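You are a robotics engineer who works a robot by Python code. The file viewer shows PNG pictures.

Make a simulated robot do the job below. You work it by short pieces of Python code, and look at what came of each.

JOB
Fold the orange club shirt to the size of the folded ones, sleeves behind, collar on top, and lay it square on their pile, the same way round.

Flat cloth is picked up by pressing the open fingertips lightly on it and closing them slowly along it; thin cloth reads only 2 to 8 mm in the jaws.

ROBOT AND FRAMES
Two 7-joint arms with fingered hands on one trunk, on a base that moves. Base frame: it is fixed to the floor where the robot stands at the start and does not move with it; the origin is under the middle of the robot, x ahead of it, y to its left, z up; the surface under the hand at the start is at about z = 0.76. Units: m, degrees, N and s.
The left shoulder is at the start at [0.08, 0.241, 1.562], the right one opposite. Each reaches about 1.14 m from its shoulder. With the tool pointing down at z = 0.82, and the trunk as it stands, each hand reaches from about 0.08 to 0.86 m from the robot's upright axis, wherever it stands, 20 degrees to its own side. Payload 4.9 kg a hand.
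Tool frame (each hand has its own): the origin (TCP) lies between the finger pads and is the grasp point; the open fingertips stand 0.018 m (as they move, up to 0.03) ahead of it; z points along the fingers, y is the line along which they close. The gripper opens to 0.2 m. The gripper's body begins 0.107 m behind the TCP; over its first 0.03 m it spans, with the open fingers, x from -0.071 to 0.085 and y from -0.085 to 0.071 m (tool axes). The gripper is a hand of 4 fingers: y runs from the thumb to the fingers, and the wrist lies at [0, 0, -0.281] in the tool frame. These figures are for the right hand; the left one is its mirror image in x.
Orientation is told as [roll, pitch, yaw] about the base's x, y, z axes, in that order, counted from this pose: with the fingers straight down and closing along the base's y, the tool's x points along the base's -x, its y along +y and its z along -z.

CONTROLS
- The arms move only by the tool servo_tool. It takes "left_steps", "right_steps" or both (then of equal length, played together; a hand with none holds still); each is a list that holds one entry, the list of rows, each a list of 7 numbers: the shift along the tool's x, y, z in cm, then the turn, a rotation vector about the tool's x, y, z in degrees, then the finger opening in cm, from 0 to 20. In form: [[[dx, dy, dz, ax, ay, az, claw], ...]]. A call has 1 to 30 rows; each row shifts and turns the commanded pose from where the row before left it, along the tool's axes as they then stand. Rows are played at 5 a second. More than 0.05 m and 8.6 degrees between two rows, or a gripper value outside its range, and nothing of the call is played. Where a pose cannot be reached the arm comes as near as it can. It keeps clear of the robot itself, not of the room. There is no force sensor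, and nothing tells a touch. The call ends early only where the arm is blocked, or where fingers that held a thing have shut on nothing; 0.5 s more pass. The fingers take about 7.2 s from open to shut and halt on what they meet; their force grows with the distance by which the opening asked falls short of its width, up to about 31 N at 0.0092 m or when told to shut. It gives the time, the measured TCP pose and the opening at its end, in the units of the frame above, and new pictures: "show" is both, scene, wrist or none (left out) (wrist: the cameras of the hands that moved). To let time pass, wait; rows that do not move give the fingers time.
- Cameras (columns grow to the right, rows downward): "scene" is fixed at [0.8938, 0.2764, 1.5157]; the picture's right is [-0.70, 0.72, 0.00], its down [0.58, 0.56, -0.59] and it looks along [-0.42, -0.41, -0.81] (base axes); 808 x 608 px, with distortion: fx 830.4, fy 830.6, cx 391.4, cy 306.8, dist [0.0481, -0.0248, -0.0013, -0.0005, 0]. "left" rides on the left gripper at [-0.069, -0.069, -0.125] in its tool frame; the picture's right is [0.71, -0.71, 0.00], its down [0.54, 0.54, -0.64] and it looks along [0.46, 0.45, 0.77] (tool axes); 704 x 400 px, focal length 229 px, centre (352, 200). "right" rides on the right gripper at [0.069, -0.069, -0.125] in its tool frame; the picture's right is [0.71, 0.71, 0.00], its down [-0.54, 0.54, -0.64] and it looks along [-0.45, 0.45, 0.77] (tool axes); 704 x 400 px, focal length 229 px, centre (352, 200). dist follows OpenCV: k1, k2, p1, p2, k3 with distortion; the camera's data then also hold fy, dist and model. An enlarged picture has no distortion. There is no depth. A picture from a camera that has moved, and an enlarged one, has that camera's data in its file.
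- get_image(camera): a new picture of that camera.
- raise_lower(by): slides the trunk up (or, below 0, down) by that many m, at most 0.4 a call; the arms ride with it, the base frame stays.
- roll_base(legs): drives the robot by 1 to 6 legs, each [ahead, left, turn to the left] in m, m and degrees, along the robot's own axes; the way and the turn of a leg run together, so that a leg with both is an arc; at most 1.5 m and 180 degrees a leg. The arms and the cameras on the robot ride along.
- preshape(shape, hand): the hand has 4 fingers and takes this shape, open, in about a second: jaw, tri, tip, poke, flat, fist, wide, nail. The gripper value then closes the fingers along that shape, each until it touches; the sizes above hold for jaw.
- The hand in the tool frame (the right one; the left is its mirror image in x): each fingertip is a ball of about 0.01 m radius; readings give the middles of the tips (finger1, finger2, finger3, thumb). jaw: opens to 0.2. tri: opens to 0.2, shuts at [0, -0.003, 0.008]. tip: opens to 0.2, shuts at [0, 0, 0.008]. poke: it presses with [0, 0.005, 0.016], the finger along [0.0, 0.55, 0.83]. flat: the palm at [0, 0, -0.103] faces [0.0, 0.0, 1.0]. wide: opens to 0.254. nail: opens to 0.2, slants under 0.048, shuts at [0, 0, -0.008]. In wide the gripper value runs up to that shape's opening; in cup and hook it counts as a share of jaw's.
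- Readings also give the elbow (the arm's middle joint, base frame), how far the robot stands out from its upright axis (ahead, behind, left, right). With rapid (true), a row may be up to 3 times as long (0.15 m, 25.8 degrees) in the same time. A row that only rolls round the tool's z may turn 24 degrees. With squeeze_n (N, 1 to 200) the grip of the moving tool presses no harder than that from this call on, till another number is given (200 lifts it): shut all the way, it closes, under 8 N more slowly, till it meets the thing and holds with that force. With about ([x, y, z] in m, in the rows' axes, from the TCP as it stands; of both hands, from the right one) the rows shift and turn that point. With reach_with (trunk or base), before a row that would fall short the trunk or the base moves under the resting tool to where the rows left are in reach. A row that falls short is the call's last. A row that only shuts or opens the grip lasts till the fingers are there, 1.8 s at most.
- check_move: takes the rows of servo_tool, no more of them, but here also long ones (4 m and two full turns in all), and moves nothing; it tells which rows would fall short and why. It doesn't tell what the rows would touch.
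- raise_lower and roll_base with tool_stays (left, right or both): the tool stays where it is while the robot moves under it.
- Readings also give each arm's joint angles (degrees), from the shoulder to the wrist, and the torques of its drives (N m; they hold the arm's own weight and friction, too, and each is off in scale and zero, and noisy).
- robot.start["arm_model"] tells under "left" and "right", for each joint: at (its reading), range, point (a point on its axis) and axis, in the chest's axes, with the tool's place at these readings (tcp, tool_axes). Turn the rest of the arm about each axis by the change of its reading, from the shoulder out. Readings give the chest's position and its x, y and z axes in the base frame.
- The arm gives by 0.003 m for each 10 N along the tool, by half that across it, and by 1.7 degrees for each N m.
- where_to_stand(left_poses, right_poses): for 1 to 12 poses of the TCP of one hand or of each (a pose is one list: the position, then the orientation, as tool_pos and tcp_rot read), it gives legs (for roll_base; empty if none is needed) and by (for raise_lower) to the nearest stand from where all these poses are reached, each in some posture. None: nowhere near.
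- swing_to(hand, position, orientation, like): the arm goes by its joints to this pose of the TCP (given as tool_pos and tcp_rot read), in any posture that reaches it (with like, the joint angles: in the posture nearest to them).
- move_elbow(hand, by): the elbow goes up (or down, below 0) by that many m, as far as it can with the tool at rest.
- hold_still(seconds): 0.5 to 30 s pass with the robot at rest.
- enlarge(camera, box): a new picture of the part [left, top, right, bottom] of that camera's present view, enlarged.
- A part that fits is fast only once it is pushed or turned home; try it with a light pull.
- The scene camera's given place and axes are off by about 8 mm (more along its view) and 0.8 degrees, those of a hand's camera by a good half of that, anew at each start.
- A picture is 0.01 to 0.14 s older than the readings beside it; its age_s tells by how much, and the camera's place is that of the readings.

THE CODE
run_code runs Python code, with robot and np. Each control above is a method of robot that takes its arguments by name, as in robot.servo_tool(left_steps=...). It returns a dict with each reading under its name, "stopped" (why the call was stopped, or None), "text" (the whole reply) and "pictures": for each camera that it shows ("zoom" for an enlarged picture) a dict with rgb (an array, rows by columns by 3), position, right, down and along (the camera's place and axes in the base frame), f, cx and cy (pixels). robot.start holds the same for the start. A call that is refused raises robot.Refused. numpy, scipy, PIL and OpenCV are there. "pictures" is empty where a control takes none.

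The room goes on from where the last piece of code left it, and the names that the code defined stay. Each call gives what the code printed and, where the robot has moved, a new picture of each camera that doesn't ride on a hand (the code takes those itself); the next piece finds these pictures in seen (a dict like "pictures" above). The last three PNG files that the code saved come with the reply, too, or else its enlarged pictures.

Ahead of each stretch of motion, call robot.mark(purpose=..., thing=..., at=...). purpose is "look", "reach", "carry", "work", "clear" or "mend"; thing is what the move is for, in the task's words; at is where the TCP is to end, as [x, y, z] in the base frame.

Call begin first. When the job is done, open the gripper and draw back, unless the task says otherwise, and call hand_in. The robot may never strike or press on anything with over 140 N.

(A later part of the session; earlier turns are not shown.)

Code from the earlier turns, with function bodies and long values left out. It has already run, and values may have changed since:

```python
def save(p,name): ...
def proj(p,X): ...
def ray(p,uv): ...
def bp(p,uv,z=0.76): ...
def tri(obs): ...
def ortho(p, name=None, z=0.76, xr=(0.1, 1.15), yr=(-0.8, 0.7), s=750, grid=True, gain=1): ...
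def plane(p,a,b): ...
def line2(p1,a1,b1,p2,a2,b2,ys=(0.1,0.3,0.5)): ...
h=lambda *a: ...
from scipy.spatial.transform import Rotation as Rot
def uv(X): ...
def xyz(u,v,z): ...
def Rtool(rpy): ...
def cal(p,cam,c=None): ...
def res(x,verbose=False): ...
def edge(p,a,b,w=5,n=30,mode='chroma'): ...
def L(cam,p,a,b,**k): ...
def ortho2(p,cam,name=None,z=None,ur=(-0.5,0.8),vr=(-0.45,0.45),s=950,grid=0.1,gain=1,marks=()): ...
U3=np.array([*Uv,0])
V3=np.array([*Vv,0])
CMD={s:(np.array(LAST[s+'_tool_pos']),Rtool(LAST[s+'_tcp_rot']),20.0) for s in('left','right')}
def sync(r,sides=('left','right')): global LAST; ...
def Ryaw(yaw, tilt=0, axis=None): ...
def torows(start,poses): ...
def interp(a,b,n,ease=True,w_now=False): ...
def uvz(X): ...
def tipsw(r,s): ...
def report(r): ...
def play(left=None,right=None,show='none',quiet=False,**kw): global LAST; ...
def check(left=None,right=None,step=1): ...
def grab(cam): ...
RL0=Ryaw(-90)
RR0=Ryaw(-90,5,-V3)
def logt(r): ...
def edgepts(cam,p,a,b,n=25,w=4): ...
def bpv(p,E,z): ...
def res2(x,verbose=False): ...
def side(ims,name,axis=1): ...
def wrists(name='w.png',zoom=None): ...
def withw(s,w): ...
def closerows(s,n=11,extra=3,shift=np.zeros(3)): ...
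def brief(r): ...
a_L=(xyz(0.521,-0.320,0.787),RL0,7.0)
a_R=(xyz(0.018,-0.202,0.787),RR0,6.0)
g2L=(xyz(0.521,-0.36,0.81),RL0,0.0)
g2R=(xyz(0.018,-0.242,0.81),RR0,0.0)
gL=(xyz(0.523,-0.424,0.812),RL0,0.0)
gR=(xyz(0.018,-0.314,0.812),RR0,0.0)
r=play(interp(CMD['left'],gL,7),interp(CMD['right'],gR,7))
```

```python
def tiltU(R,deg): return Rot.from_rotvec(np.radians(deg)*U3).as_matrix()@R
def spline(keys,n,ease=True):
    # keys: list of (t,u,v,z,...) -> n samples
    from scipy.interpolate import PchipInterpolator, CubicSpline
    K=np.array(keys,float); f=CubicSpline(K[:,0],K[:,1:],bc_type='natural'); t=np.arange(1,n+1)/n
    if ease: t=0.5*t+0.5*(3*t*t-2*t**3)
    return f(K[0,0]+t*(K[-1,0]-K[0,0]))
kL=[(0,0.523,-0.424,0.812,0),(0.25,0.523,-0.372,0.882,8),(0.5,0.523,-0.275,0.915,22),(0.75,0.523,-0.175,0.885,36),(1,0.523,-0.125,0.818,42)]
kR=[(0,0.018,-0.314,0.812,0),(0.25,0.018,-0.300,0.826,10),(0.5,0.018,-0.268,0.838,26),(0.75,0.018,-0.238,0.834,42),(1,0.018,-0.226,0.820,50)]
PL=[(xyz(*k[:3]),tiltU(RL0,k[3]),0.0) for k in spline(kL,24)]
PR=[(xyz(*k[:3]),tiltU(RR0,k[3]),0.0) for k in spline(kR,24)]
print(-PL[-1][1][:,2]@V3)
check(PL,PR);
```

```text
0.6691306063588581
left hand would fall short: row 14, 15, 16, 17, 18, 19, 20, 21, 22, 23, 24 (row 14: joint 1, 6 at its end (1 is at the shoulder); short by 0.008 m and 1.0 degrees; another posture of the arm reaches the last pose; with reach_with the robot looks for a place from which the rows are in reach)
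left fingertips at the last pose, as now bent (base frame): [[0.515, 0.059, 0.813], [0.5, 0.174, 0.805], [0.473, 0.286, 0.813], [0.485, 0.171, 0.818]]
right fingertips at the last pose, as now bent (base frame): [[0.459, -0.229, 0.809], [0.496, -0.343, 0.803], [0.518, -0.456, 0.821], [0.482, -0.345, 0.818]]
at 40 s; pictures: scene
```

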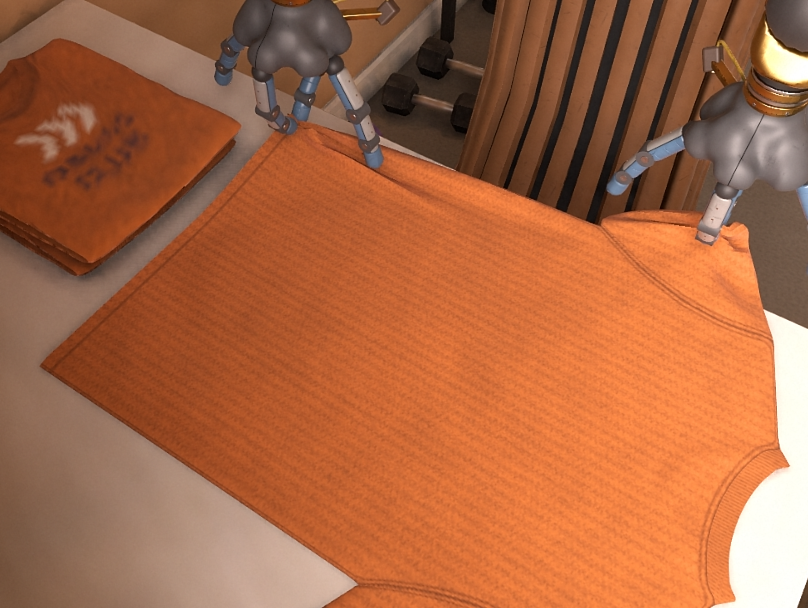

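```python
for tl in [(0,2,8,20,36),(0,0,6,16,30)]:
    kL=[(0,0.523,-0.424,0.812,tl[0]),(0.25,0.523,-0.372,0.878,tl[1]),(0.5,0.523,-0.275,0.908,tl[2]),(0.75,0.523,-0.175,0.88,tl[3]),(1,0.523,-0.125,0.818,tl[4])]
    PL=[(xyz(*k[:3]),tiltU(RL0,k[3]),0.0) for k in spline(kL,24)]
    r=check(PL,PR)
    if 'every row' in r['text']: break
print(tl)
```

```text
left hand would fall short: row 17, 18, 19, 20, 21, 22, 23, 24 (row 17: joint 1 at its end (1 is at the shoulder); short by 0.015 m and 2.0 degrees; another posture of the arm reaches the last pose; with reach_with the robot looks for a place from which the rows are in reach)
left fingertips at the last pose, as now bent (base frame): [[0.516, 0.059, 0.813], [0.501, 0.174, 0.805], [0.473, 0.286, 0.813], [0.485, 0.171, 0.817]]
right fingertips at the last pose, as now bent (base frame): [[0.459, -0.229, 0.809], [0.496, -0.343, 0.803], [0.518, -0.456, 0.821], [0.482, -0.345, 0.818]]
every row is in reach
left fingertips at the last pose, as now bent (base frame): [[0.517, 0.059, 0.812], [0.503, 0.174, 0.806], [0.474, 0.286, 0.812], [0.486, 0.171, 0.816]]
right fingertips at the last pose, as now bent (base frame): [[0.459, -0.229, 0.809], [0.496, -0.343, 0.803], [0.518, -0.456, 0.821], [0.482, -0.345, 0.818]]
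(0, 0, 6, 16, 30)
at 40 s; pictures: scene
```

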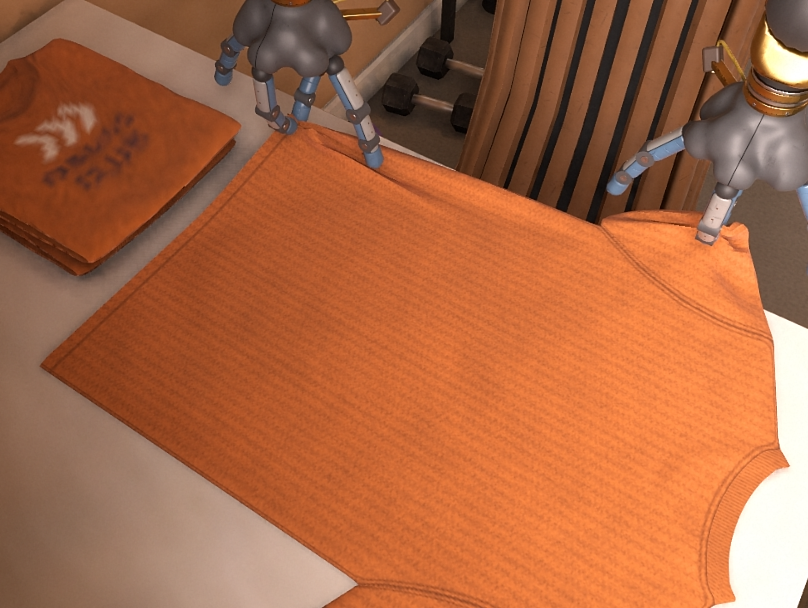

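```python
robot.mark(purpose='work',thing='orange shirt: fold the near side and sleeve in',at=list(PL[-1][0]))
r=play(PL[:19],PR[:19])
if r['stopped']: sync(r)
wrists()
ortho2(grab('scene'),'scene','o.png',ur=(-0.1,0.8),vr=(-0.45,0.25),s=1100,grid=0.05);
```

```text
t 46.9 stopped None chest z 1.562
  left uvz [ 0.5232 -0.1515  0.859 ] err mm [ 0.2238  0.7217 -0.8542] rot err 0.4 open 0.0017 elbow [ 0.4081 -0.4551  1.143 ]
     q [-51.1, 18.5, 69.1, 86.2, -24.2, -112.2, -19.1] tau [0.16, 14.32, -3.71, 11.17, -0.37, -0.77, 0.05]
     tips [[-0.1159, -0.0003, 0.0056], [0.0003, 0.0105, 0.0068], [0.1157, -0.0005, 0.0067], [0.0003, -0.0104, 0.0079]]
  right uvz [ 0.0179 -0.2299  0.8275] err mm [-0.1088  2.1704 -2.0662] rot err 0.5 open 0.0 elbow [-0.1547 -0.3366  1.233 ]
     q [43.2, 43.8, -103.0, 65.6, 71.1, -103.7, 33.2] tau [2.74, 22.79, 8.37, 5.89, 0.49, -1.25, 0.22]
     tips [[0.118, 0.0008, 0.0068], [-0.0003, 0.0113, 0.0084], [-0.1164, -0.0003, 0.0072], [-0.0005, -0.0075, 0.009]]
at 48 s; pictures: scene, w.png, o.png
```

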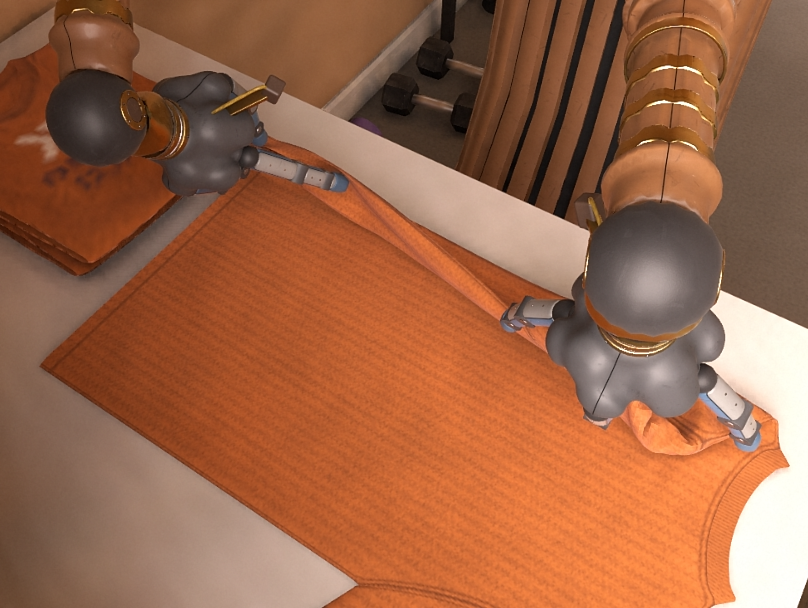

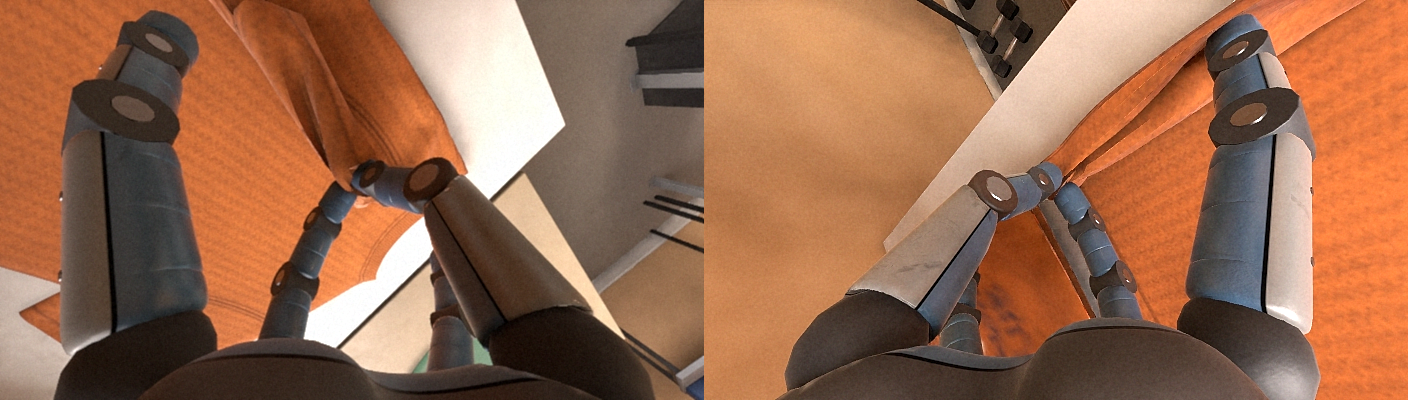

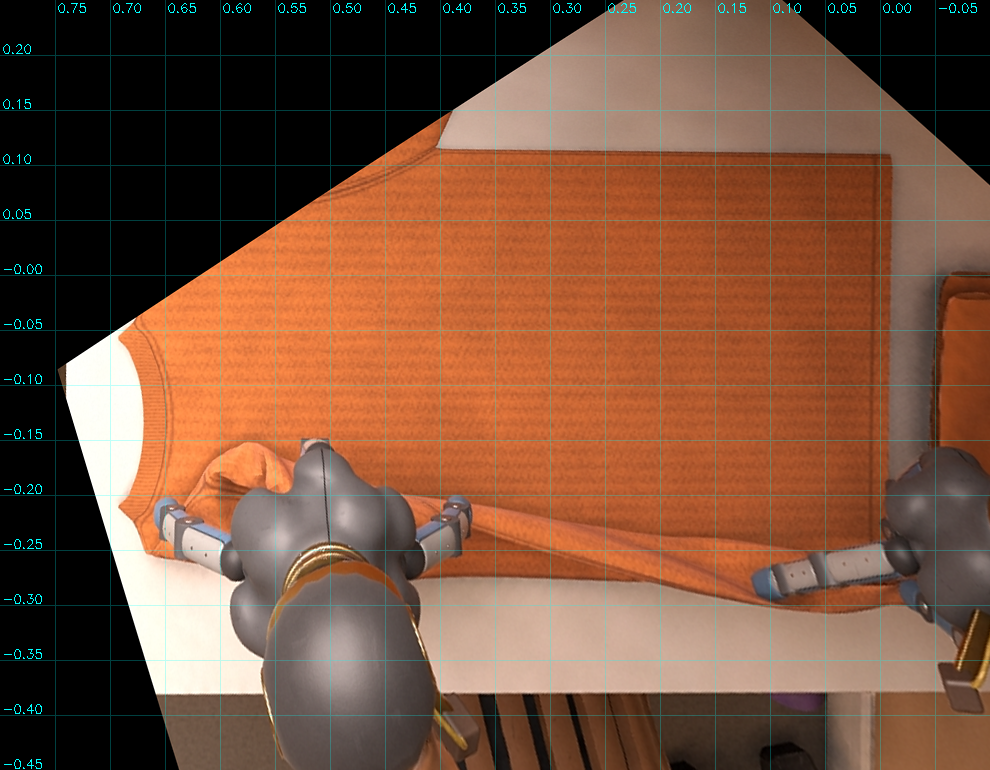

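```python
gL=(xyz(0.525,-0.128,0.800),tiltU(RL0,30),0.0); gR=(xyz(0.018,-0.218,0.812),tiltU(RR0,50),0.0)
PL=interp(CMD['left'],gL,6); PR=interp(CMD['right'],gR,6)
r=check(PL,PR)
if 'every row' in r['text']:
    r=play(PL,PR)
    if r['stopped']: sync(r)
wrists()
z1=robot.enlarge(camera='scene',box=[180,90,480,315])['pictures']['zoom']; z2=robot.enlarge(camera='scene',box=[480,270,808,516])['pictures']['zoom']
side([z1['rgb'],z2['rgb']],'z.png')
```

```text
every row is in reach
left fingertips at the last pose, as now bent (base frame): [[0.513, 0.06, 0.794], [0.5, 0.176, 0.789], [0.471, 0.287, 0.794], [0.482, 0.173, 0.798]]
right fingertips at the last pose, as now bent (base frame): [[0.467, -0.228, 0.801], [0.503, -0.342, 0.796], [0.525, -0.454, 0.813], [0.49, -0.343, 0.81]]
t 53.9 stopped None chest z 1.5624
  left uvz [ 0.5247 -0.1276  0.7993] err mm [-0.2862  0.4033 -0.7   ] rot err 0.2 open 0.0017 elbow [ 0.4096 -0.3663  1.181 ]
     q [-32.9, 29.2, 63.2, 60.3, -36.6, -103.9, -20.1] tau [1.04, 23.34, -5.33, 8.69, -0.6, -0.85, 0.05]
     tips [[-0.1159, -0.0003, 0.0056], [0.0003, 0.0105, 0.0068], [0.1157, -0.0005, 0.0067], [0.0003, -0.0104, 0.0079]]
  right uvz [ 0.0179 -0.217   0.8103] err mm [-0.1085  1.0497 -1.7   ] rot err 0.6 open 0.0 elbow [-0.1109 -0.31    1.234 ]
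     q [33.8, 43.6, -98.9, 51.9, 73.8, -103.6, 26.4] tau [1.41, 25.23, 7.37, 4.47, 0.49, -1.33, 0.15]
     tips [[0.118, 0.0008, 0.0068], [-0.0003, 0.0113, 0.0084], [-0.1164, -0.0003, 0.0072], [-0.0005, -0.0075, 0.009]]
at 54 s; pictures: scene, w.png, z.png
```

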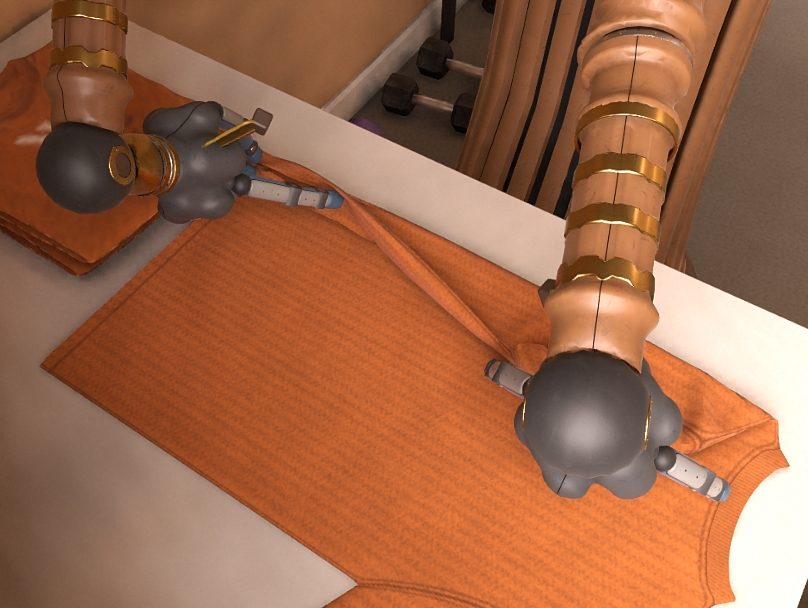

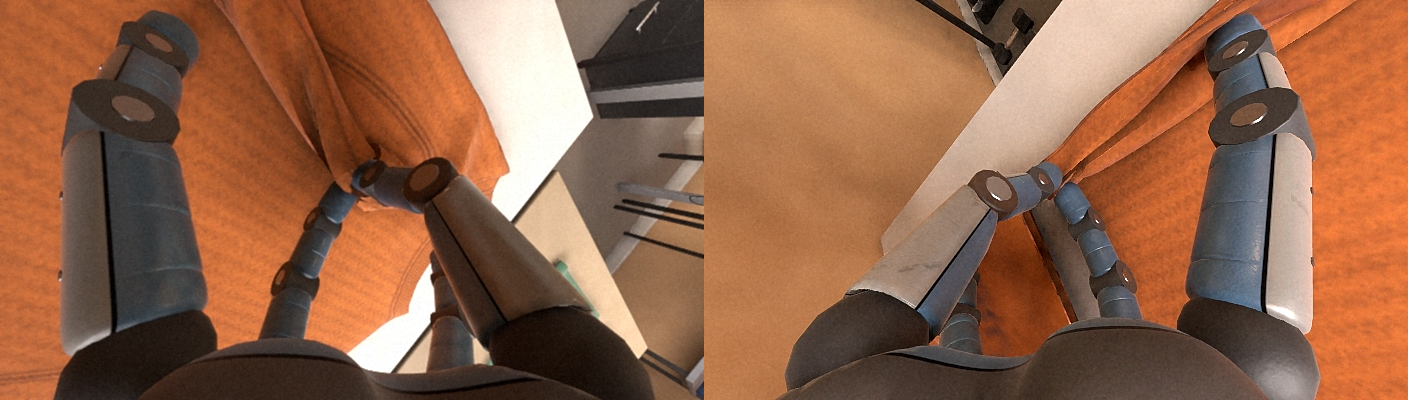

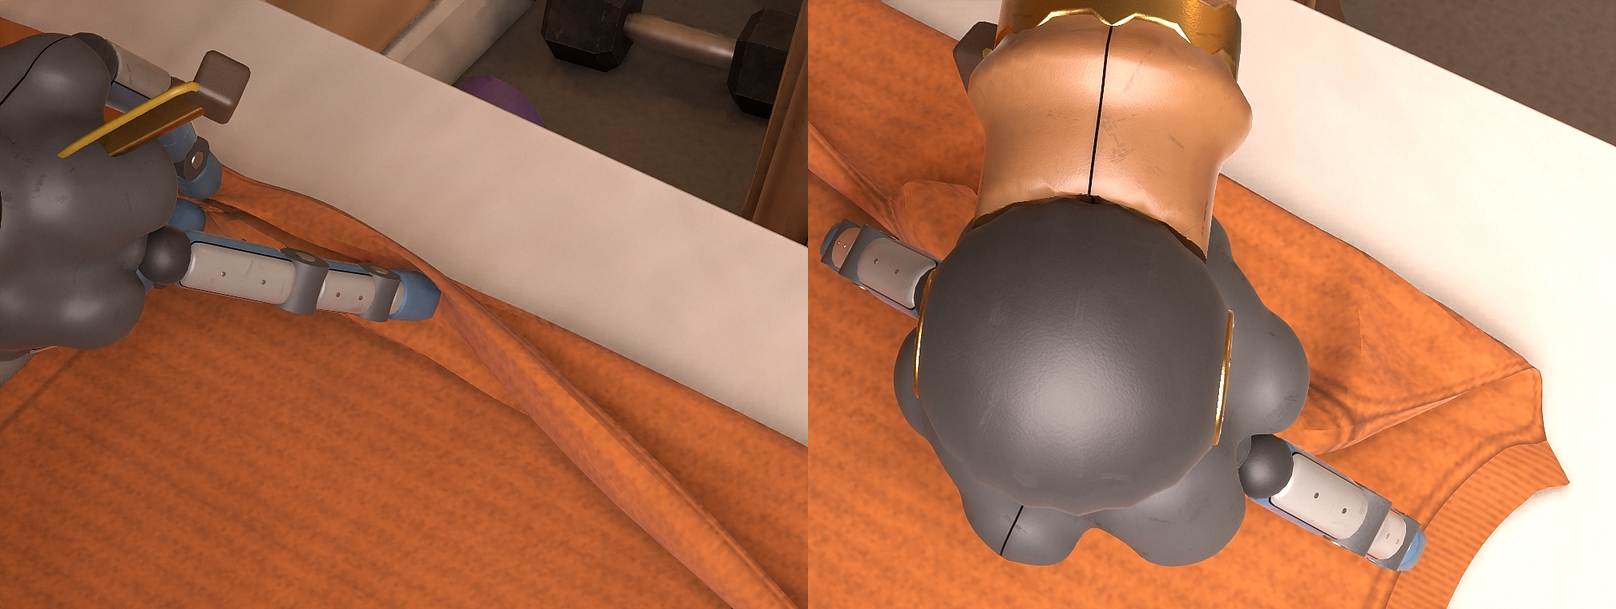

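```python
robot.mark(purpose='clear',thing='near flap of the orange shirt',at=list(xyz(0.525,-0.125,0.808)))
gL=(xyz(0.525,-0.125,0.808),tiltU(RL0,28),4.0); gR=(xyz(0.018,-0.214,0.820),tiltU(RR0,48),4.0)
r=play(interp(CMD['left'],gL,7,w_now=True),interp(CMD['right'],gR,7,w_now=True))
if r['stopped']: sync(r)
wrists()
```

```text
t 56.9 stopped None chest z 1.5624
  left uvz [ 0.5257 -0.1248  0.8079] err mm [ 0.7049  0.2366 -0.1   ] rot err 0.3 open 0.0413 elbow [ 0.4062 -0.3751  1.177 ]
     q [-34.7, 28.2, 63.6, 63.8, -35.3, -104.8, -20.6] tau [0.6, 22.01, -5.2, 9.01, -0.44, -0.95, -0.06]
     tips [[-0.1464, -0.0001, -0.0128], [0.0002, 0.0306, 0.0085], [0.1449, -0.0004, -0.0122], [0.0, -0.0298, 0.0077]]
  right uvz [ 0.0176 -0.2126  0.8181] err mm [-0.4155  1.3678 -1.9   ] rot err 0.2 open 0.0403 elbow [-0.1233 -0.3144  1.236 ]
     q [36.1, 44.0, -99.4, 55.9, 72.7, -103.7, 28.6] tau [1.67, 24.83, 7.8, 4.82, 0.65, -1.33, 0.15]
     tips [[0.1455, 0.0005, -0.0134], [0.0004, 0.0305, 0.0078], [-0.1446, -0.0002, -0.0138], [0.0004, -0.0306, 0.0075]]
at 57 s; pictures: scene, w.png
```

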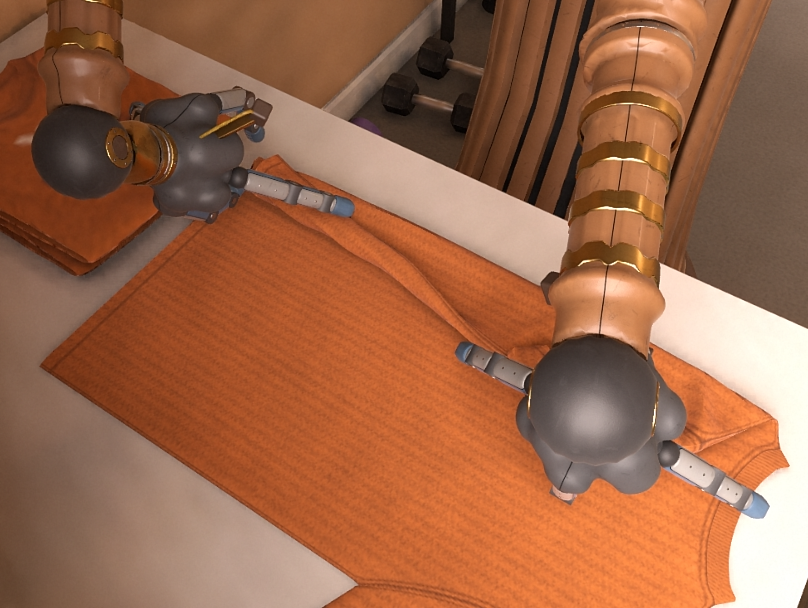

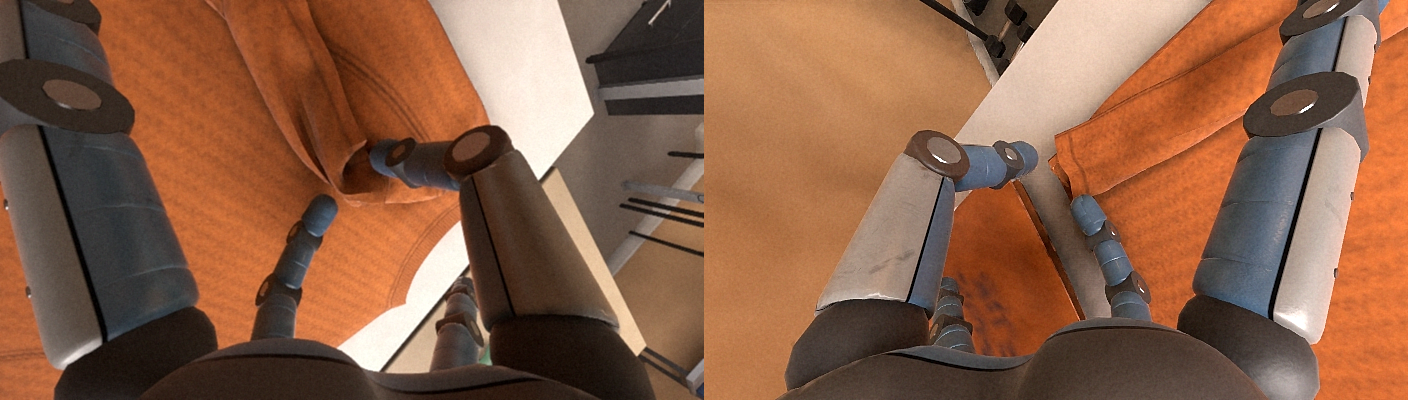

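```python
robot.mark(purpose='clear',thing='near flap of the orange shirt',at=list(xyz(0.525,-0.12,0.90)))
gL=(xyz(0.525,-0.12,0.90),RL0,6.0); gR=(xyz(0.018,-0.15,0.90),Ryaw(-90),6.0)
PL=interp(CMD['left'],gL,9); PR=interp(CMD['right'],gR,9)
r=check(PL,PR)
if 'every row' in r['text']:
    r=play(PL,PR)
    if r['stopped']: sync(r)
wrists()
ps=grab('scene')
a=ortho2(ps,'scene',ur=(-0.05,0.75),vr=(-0.35,0.0),s=1600,grid=0.05,z=0.765)
b=ortho2(Wl,'left',ur=(0.35,0.75),vr=(-0.35,0.0),s=1600,grid=0.05,z=0.765); c=ortho2(Wr,'right',ur=(-0.05,0.35),vr=(-0.35,0.0),s=1600,grid=0.05,z=0.765,gain=1.3)
side([a,np.hstack([b,c])],'o.png',0)
```

```text
every row is in reach
left fingertips at the last pose, as now bent (base frame): [[0.53, 0.033, 0.912], [0.532, 0.182, 0.891], [0.476, 0.319, 0.911], [0.473, 0.171, 0.891]]
right fingertips at the last pose, as now bent (base frame): [[0.54, -0.185, 0.913], [0.597, -0.323, 0.891], [0.594, -0.471, 0.911], [0.538, -0.334, 0.891]]
t 59.9 stopped None chest z 1.5615
  left uvz [ 0.5245 -0.1202  0.8994] err mm [-0.4625 -0.2008 -0.6   ] rot err 0.3 open 0.0612 elbow [ 0.4666 -0.5275  1.118 ]
     q [-72.2, 6.0, 79.7, 103.6, -6.1, -104.7, -8.9] tau [0.5, 5.51, -1.43, 11.84, -0.25, -0.06, -0.01]
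     tips [[-0.1464, -0.0001, -0.0128], [0.0002, 0.04, 0.008], [0.1449, -0.0004, -0.0122], [-0.0002, -0.0399, 0.0084]]
  right uvz [ 0.0176 -0.1501  0.8988] err mm [-0.4172 -0.1461 -1.2   ] rot err 0.3 open 0.0598 elbow [-0.2711 -0.442   1.255 ]
     q [70.6, 49.1, -115.1, 107.7, 43.5, -83.6, 48.9] tau [1.43, 17.2, 10.89, 8.69, -0.05, 0.08, 0.24]
     tips [[0.1455, 0.0005, -0.0134], [-0.0003, 0.0403, 0.008], [-0.1446, -0.0002, -0.0138], [-0.0004, -0.0402, 0.008]]
at 60 s; pictures: scene, w.png, o.png
```

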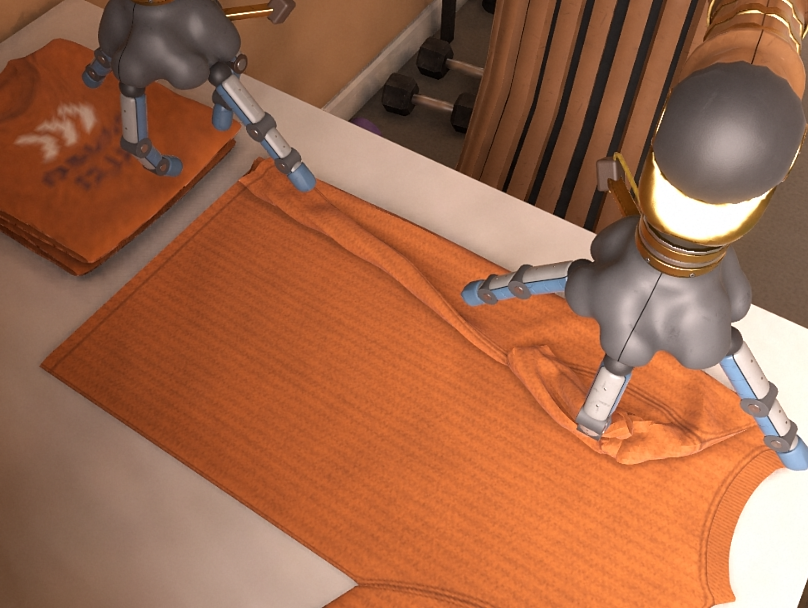

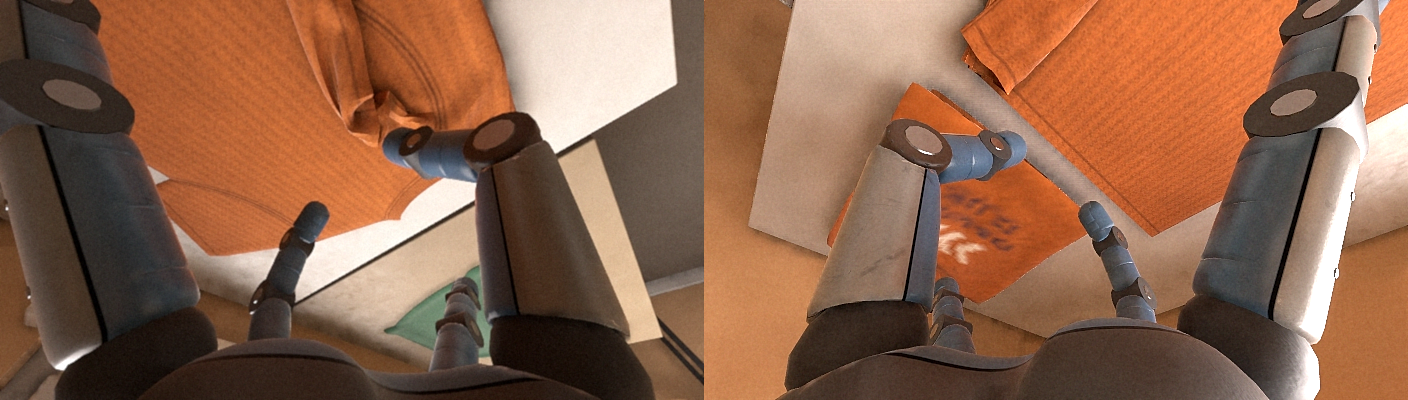

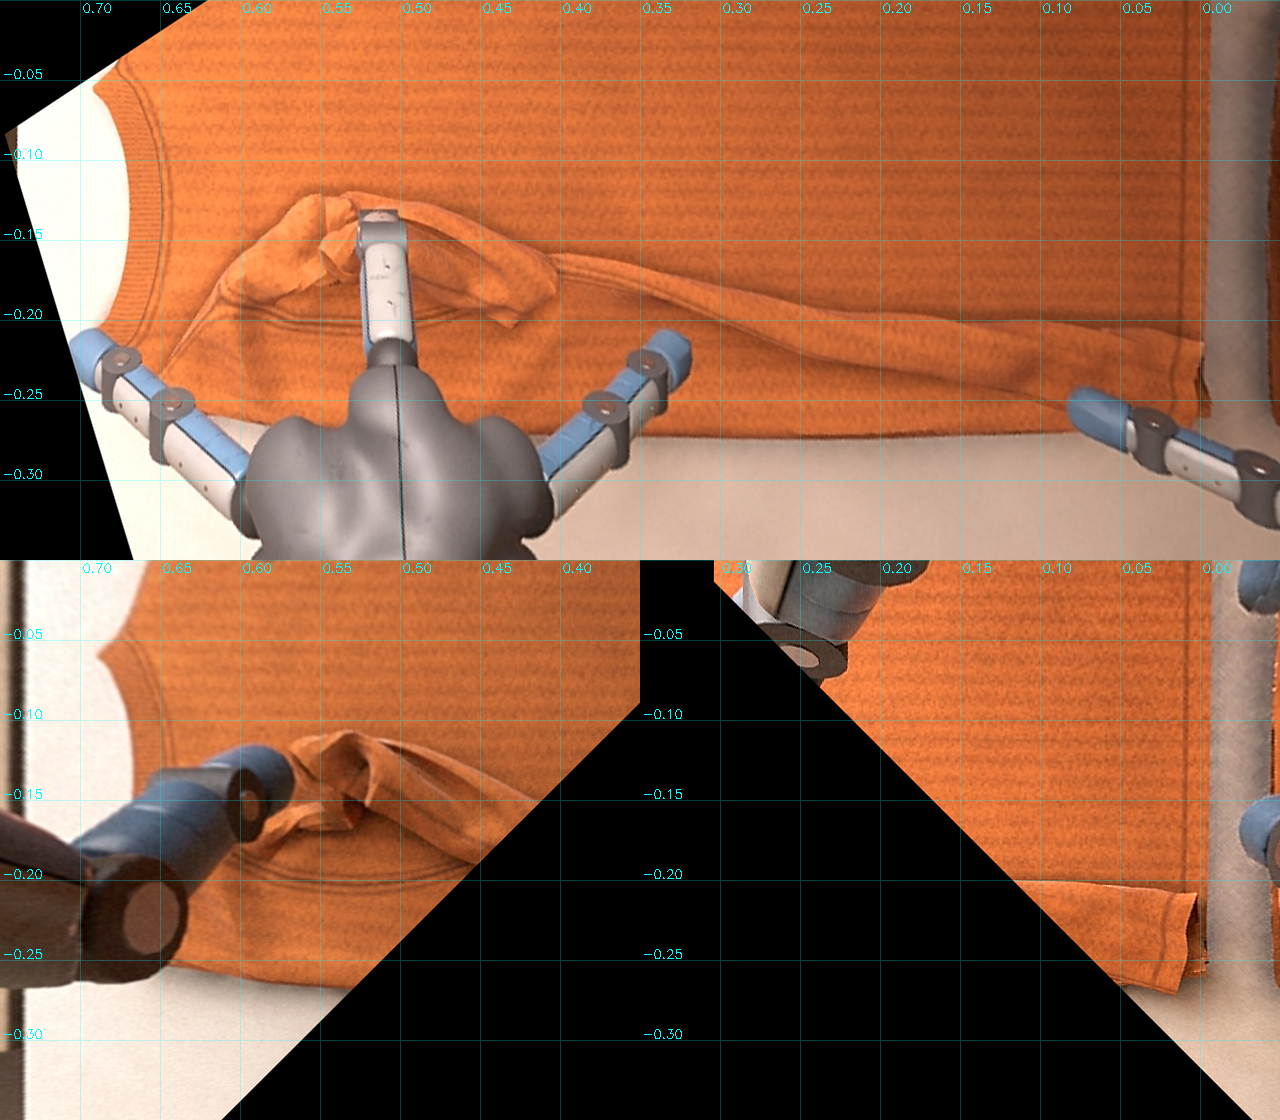

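```python
zs=robot.enlarge(camera='scene',box=[480,320,720,500])['pictures']['zoom']; zl=robot.enlarge(camera='left',box=[240,0,520,170])['pictures']['zoom']
side([zs['rgb'],zl['rgb']],'z.png')
zs2=robot.enlarge(camera='scene',box=[220,130,420,280])['pictures']['zoom']; zr=robot.enlarge(camera='right',box=[230,0,430,110])['pictures']['zoom']
side([zs2['rgb'],np.clip(zr['rgb']*1.3,0,255).astype(np.uint8)],'z2.png')
```

```text
at 60 s; pictures: z.png, z2.png
```

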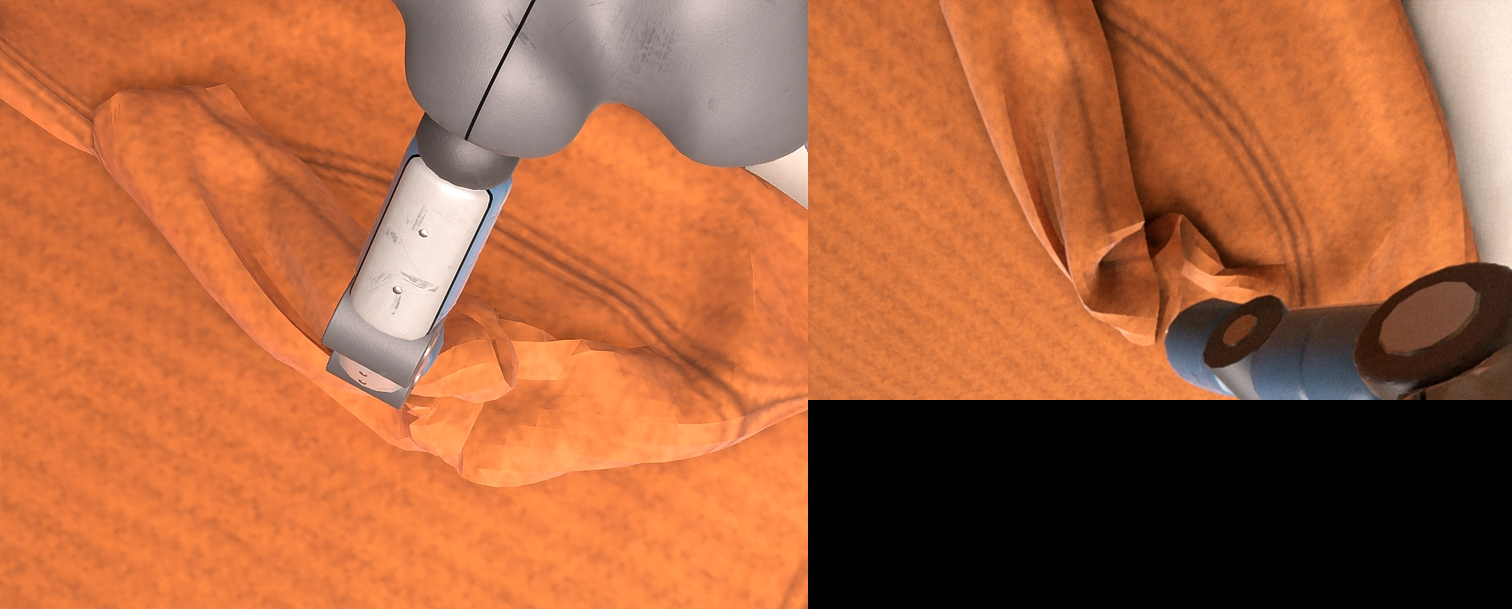

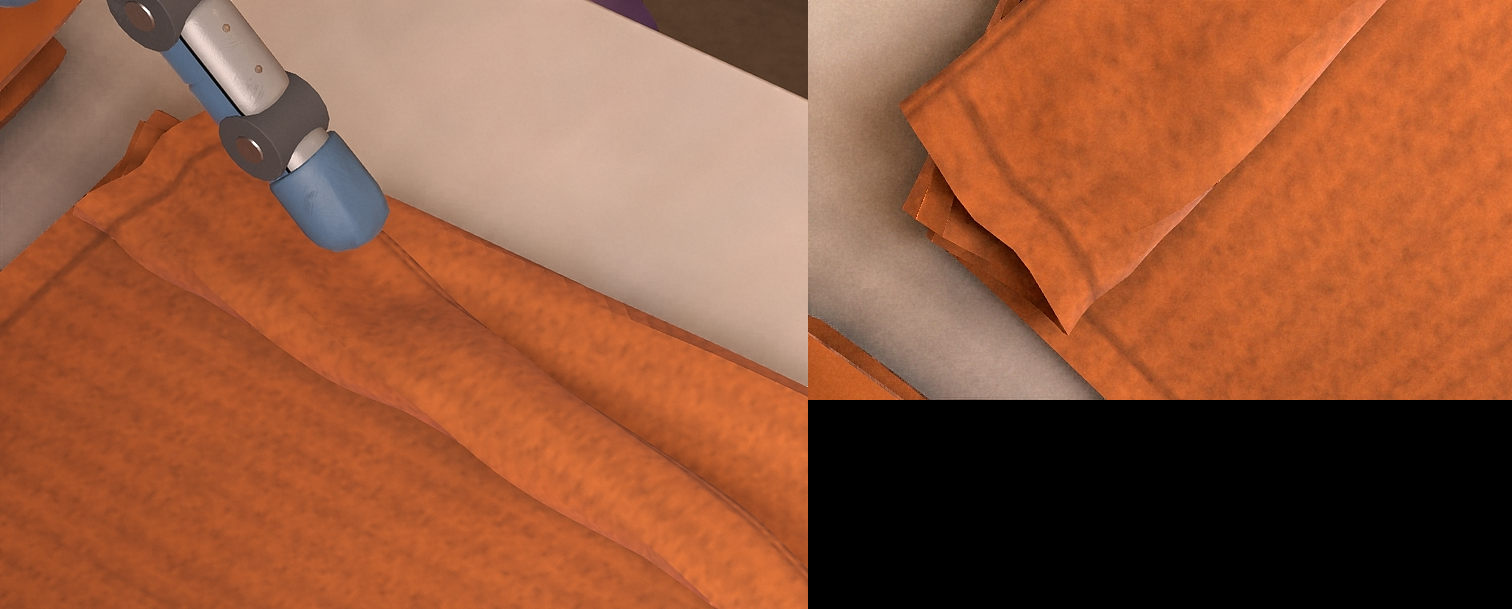

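```python
robot.mark(purpose='mend',thing='rolled-back sleeve and hem margin of the near flap',at=list(xyz(0.497,-0.205,0.786)))
R0=Ryaw(0)
hL=(xyz(0.497,-0.207,0.815),R0,6.5); hR=(xyz(0.072,-0.250,0.815),R0,6.5)
gL=(xyz(0.497,-0.207,0.786),R0,6.5); gR=(xyz(0.072,-0.250,0.786),R0,6.5)
PL=interp(CMD['left'],hL,12)+interp(hL,gL,4); PR=interp(CMD['right'],hR,12)+interp(hR,gR,4)
# keep the right spare finger over the pile until it has swung away
PR=[(p+np.array([0,0,0.02*np.sin(np.pi*min(1,(i+1)/12))]),R,w) for i,(p,R,w) in enumerate(PR)]
r=check(PL,PR)
if 'every row' in r['text']:
    r=play(PL,PR)
    if r['stopped']: sync(r)
wrists()
```

```text
every row is in reach
left fingertips at the last pose, as now bent (base frame): [[0.566, 0.16, 0.798], [0.415, 0.172, 0.777], [0.28, 0.106, 0.797], [0.43, 0.094, 0.777]]
right fingertips at the last pose, as now bent (base frame): [[0.315, -0.321, 0.798], [0.451, -0.254, 0.777], [0.601, -0.266, 0.798], [0.466, -0.332, 0.777]]
Traceback (most recent call last):
  File "code33", line 11, in <module>
    r=play(PL,PR)
  File "code9", line 46, in play
    r=robot.servo_tool(**args,**({'show':show} if (i+30>=n and show!='none') else {}),**kw)
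Refused: row 5 steps farther than a row can; nothing moved
at 60 s; pictures: scene
```

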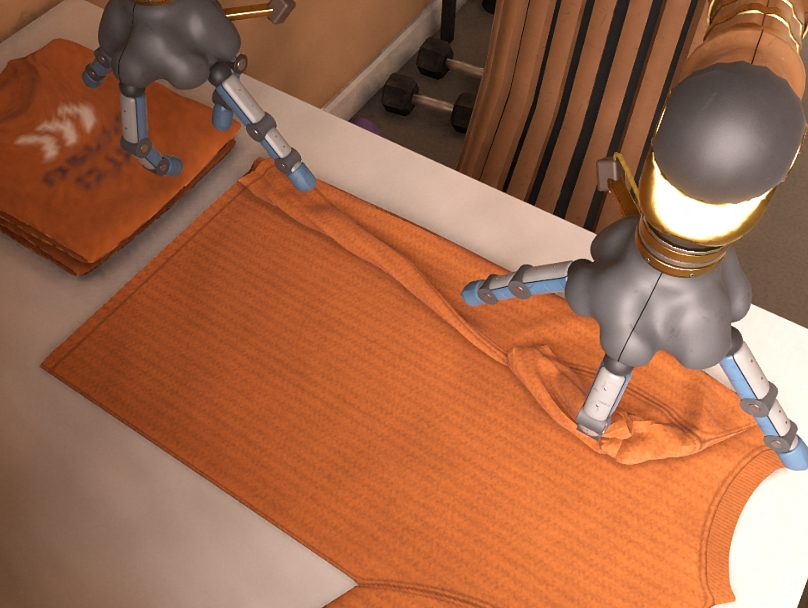

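```python
PL=interp(CMD['left'],hL,14)+interp(hL,gL,4); PR=interp(CMD['right'],hR,14)+interp(hR,gR,4)
PR=[(p+np.array([0,0,0.02*np.sin(np.pi*min(1,(i+1)/14))]),R,w) for i,(p,R,w) in enumerate(PR)]
r=play(PL,PR)
if r['stopped']: sync(r)
wrists()
```

```text
t 64.7 stopped None chest z 1.5622
  left uvz [ 0.4975 -0.2068  0.7854] err mm [ 0.4519  0.1639 -0.6   ] rot err 0.3 open 0.0646 elbow [ 0.5938 -0.6083  1.122 ]
     q [-55.8, -15.0, 42.1, 99.3, 9.9, -88.1, 104.4] tau [0.49, 2.26, 3.27, 11.65, -0.23, 0.03, -0.07]
     tips [[-0.1464, -0.0001, -0.0128], [-0.0008, 0.0421, 0.0078], [0.1449, -0.0004, -0.0122], [-0.0001, -0.0421, 0.0082]]
  right uvz [ 0.072  -0.2498  0.785 ] err mm [ 0.0263  0.2301 -1.    ] rot err 0.2 open 0.0641 elbow [-0.255  -0.3443  1.305 ]
     q [53.4, 59.0, -139.2, 103.4, 40.7, -59.1, -11.2] tau [2.41, 19.88, 8.82, 7.16, -0.3, 0.05, 0.25]
     tips [[0.1455, 0.0005, -0.0134], [-0.0003, 0.042, 0.0076], [-0.1446, -0.0002, -0.0138], [0.0009, -0.0425, 0.0083]]
at 65 s; pictures: scene, w.png
```

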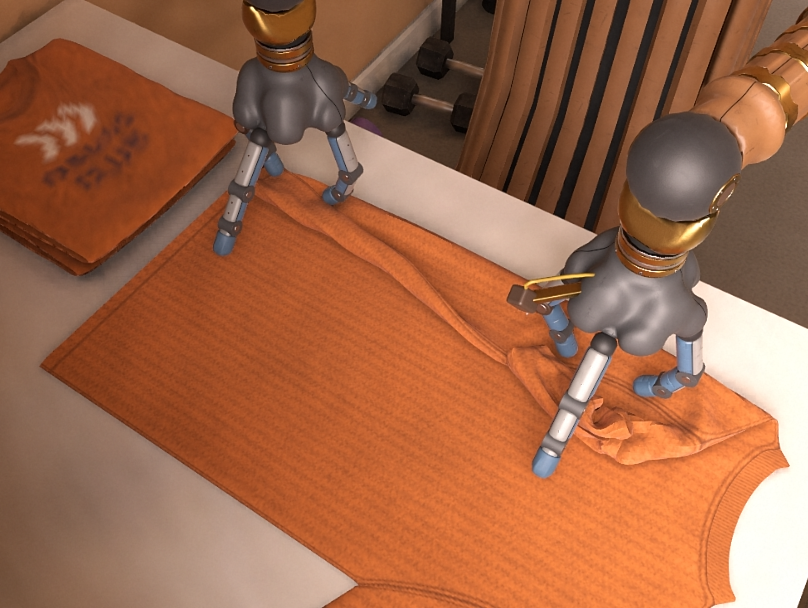

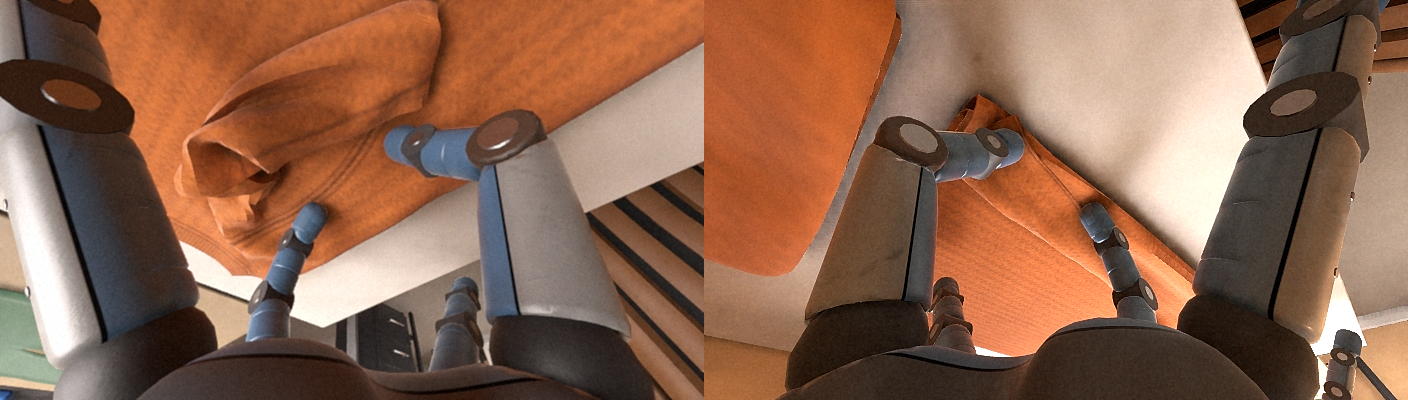

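```python
robot.mark(purpose='mend',thing='rolled-back sleeve and hem margin of the near flap',at=list(xyz(0.497,-0.03,0.786)))
gL=(xyz(0.495,-0.12,0.786),R0,6.5); gR=(xyz(0.072,-0.20,0.785),R0,6.5)
r=play(interp(CMD['left'],gL,8),interp(CMD['right'],gR,8),quiet=True); brief(r)
if r['stopped']: sync(r)
wrists()
def look(name='o.png',**k):
    global ps
    ps=grab('scene'); kw=dict(ur=(-0.05,0.75),vr=(-0.35,0.15),s=1500,grid=0.05,z=0.765); kw.update(k); return ortho2(ps,'scene',name,**kw)
look();
```

```text
t 66.8 None | l z 0.7853 open 0.0646 tau4 11.83 | r z 0.7843 open 0.0648 tau4 5.99
at 67 s; pictures: scene, w.png, o.png
```

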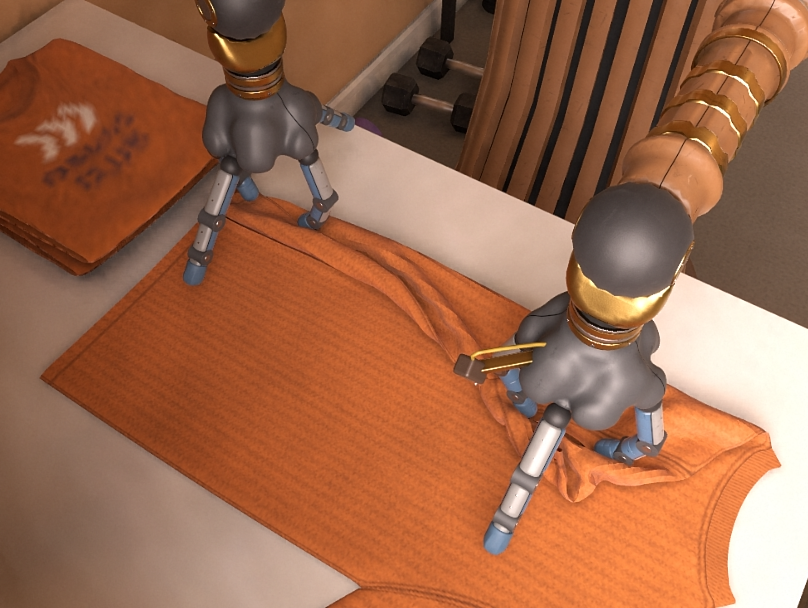

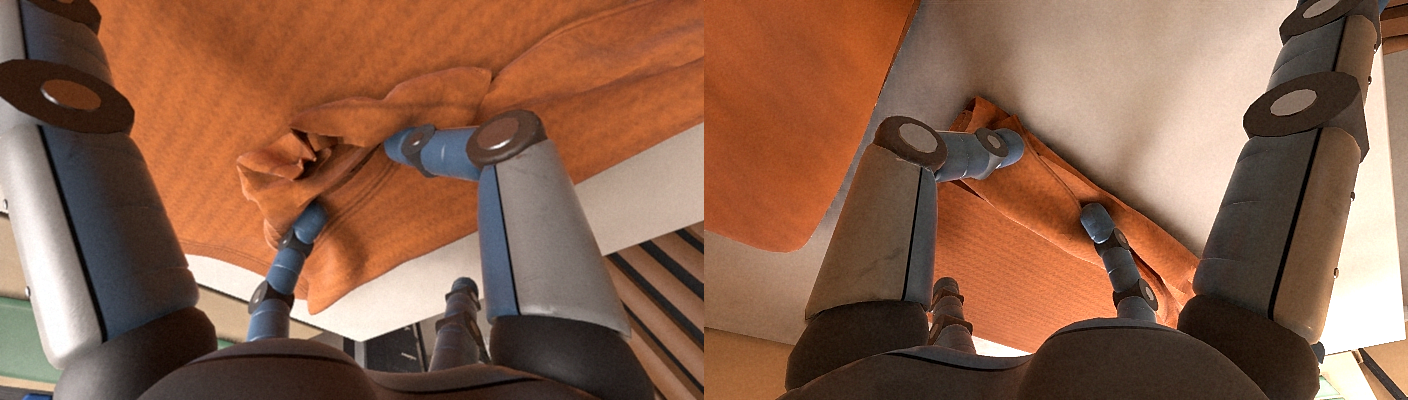

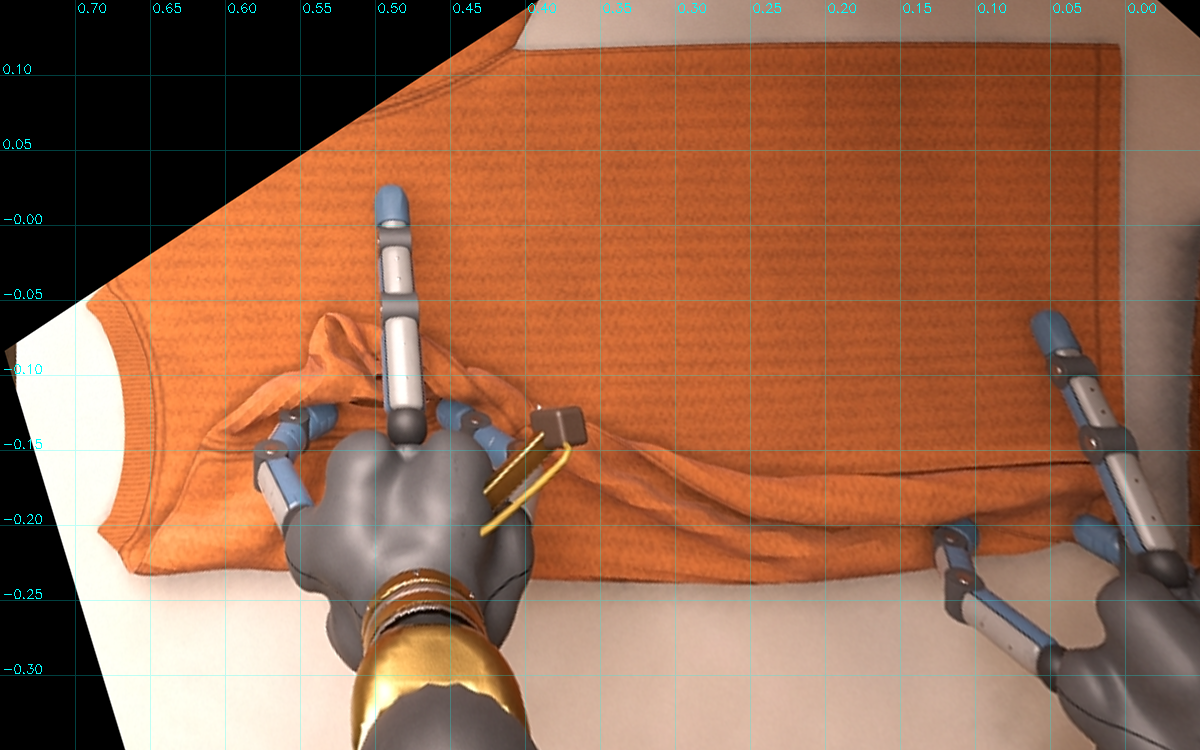

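```python
robot.mark(purpose='mend',thing='near flap dragged too far in',at=list(xyz(0.497,-0.195,0.786)))
gL=(xyz(0.497,-0.195,0.786),R0,6.5); gR=(xyz(0.068,-0.262,0.785),R0,6.5)
r=play(interp(CMD['left'],gL,8),interp(CMD['right'],gR,8),quiet=True); brief(r)
if r['stopped']: sync(r)
wrists(); look();
```

```text
t 68.9 None | l z 0.7848 open 0.0646 tau4 11.64 | r z 0.7843 open 0.0650 tau4 6.77
at 69 s; pictures: scene, w.png, o.png
```

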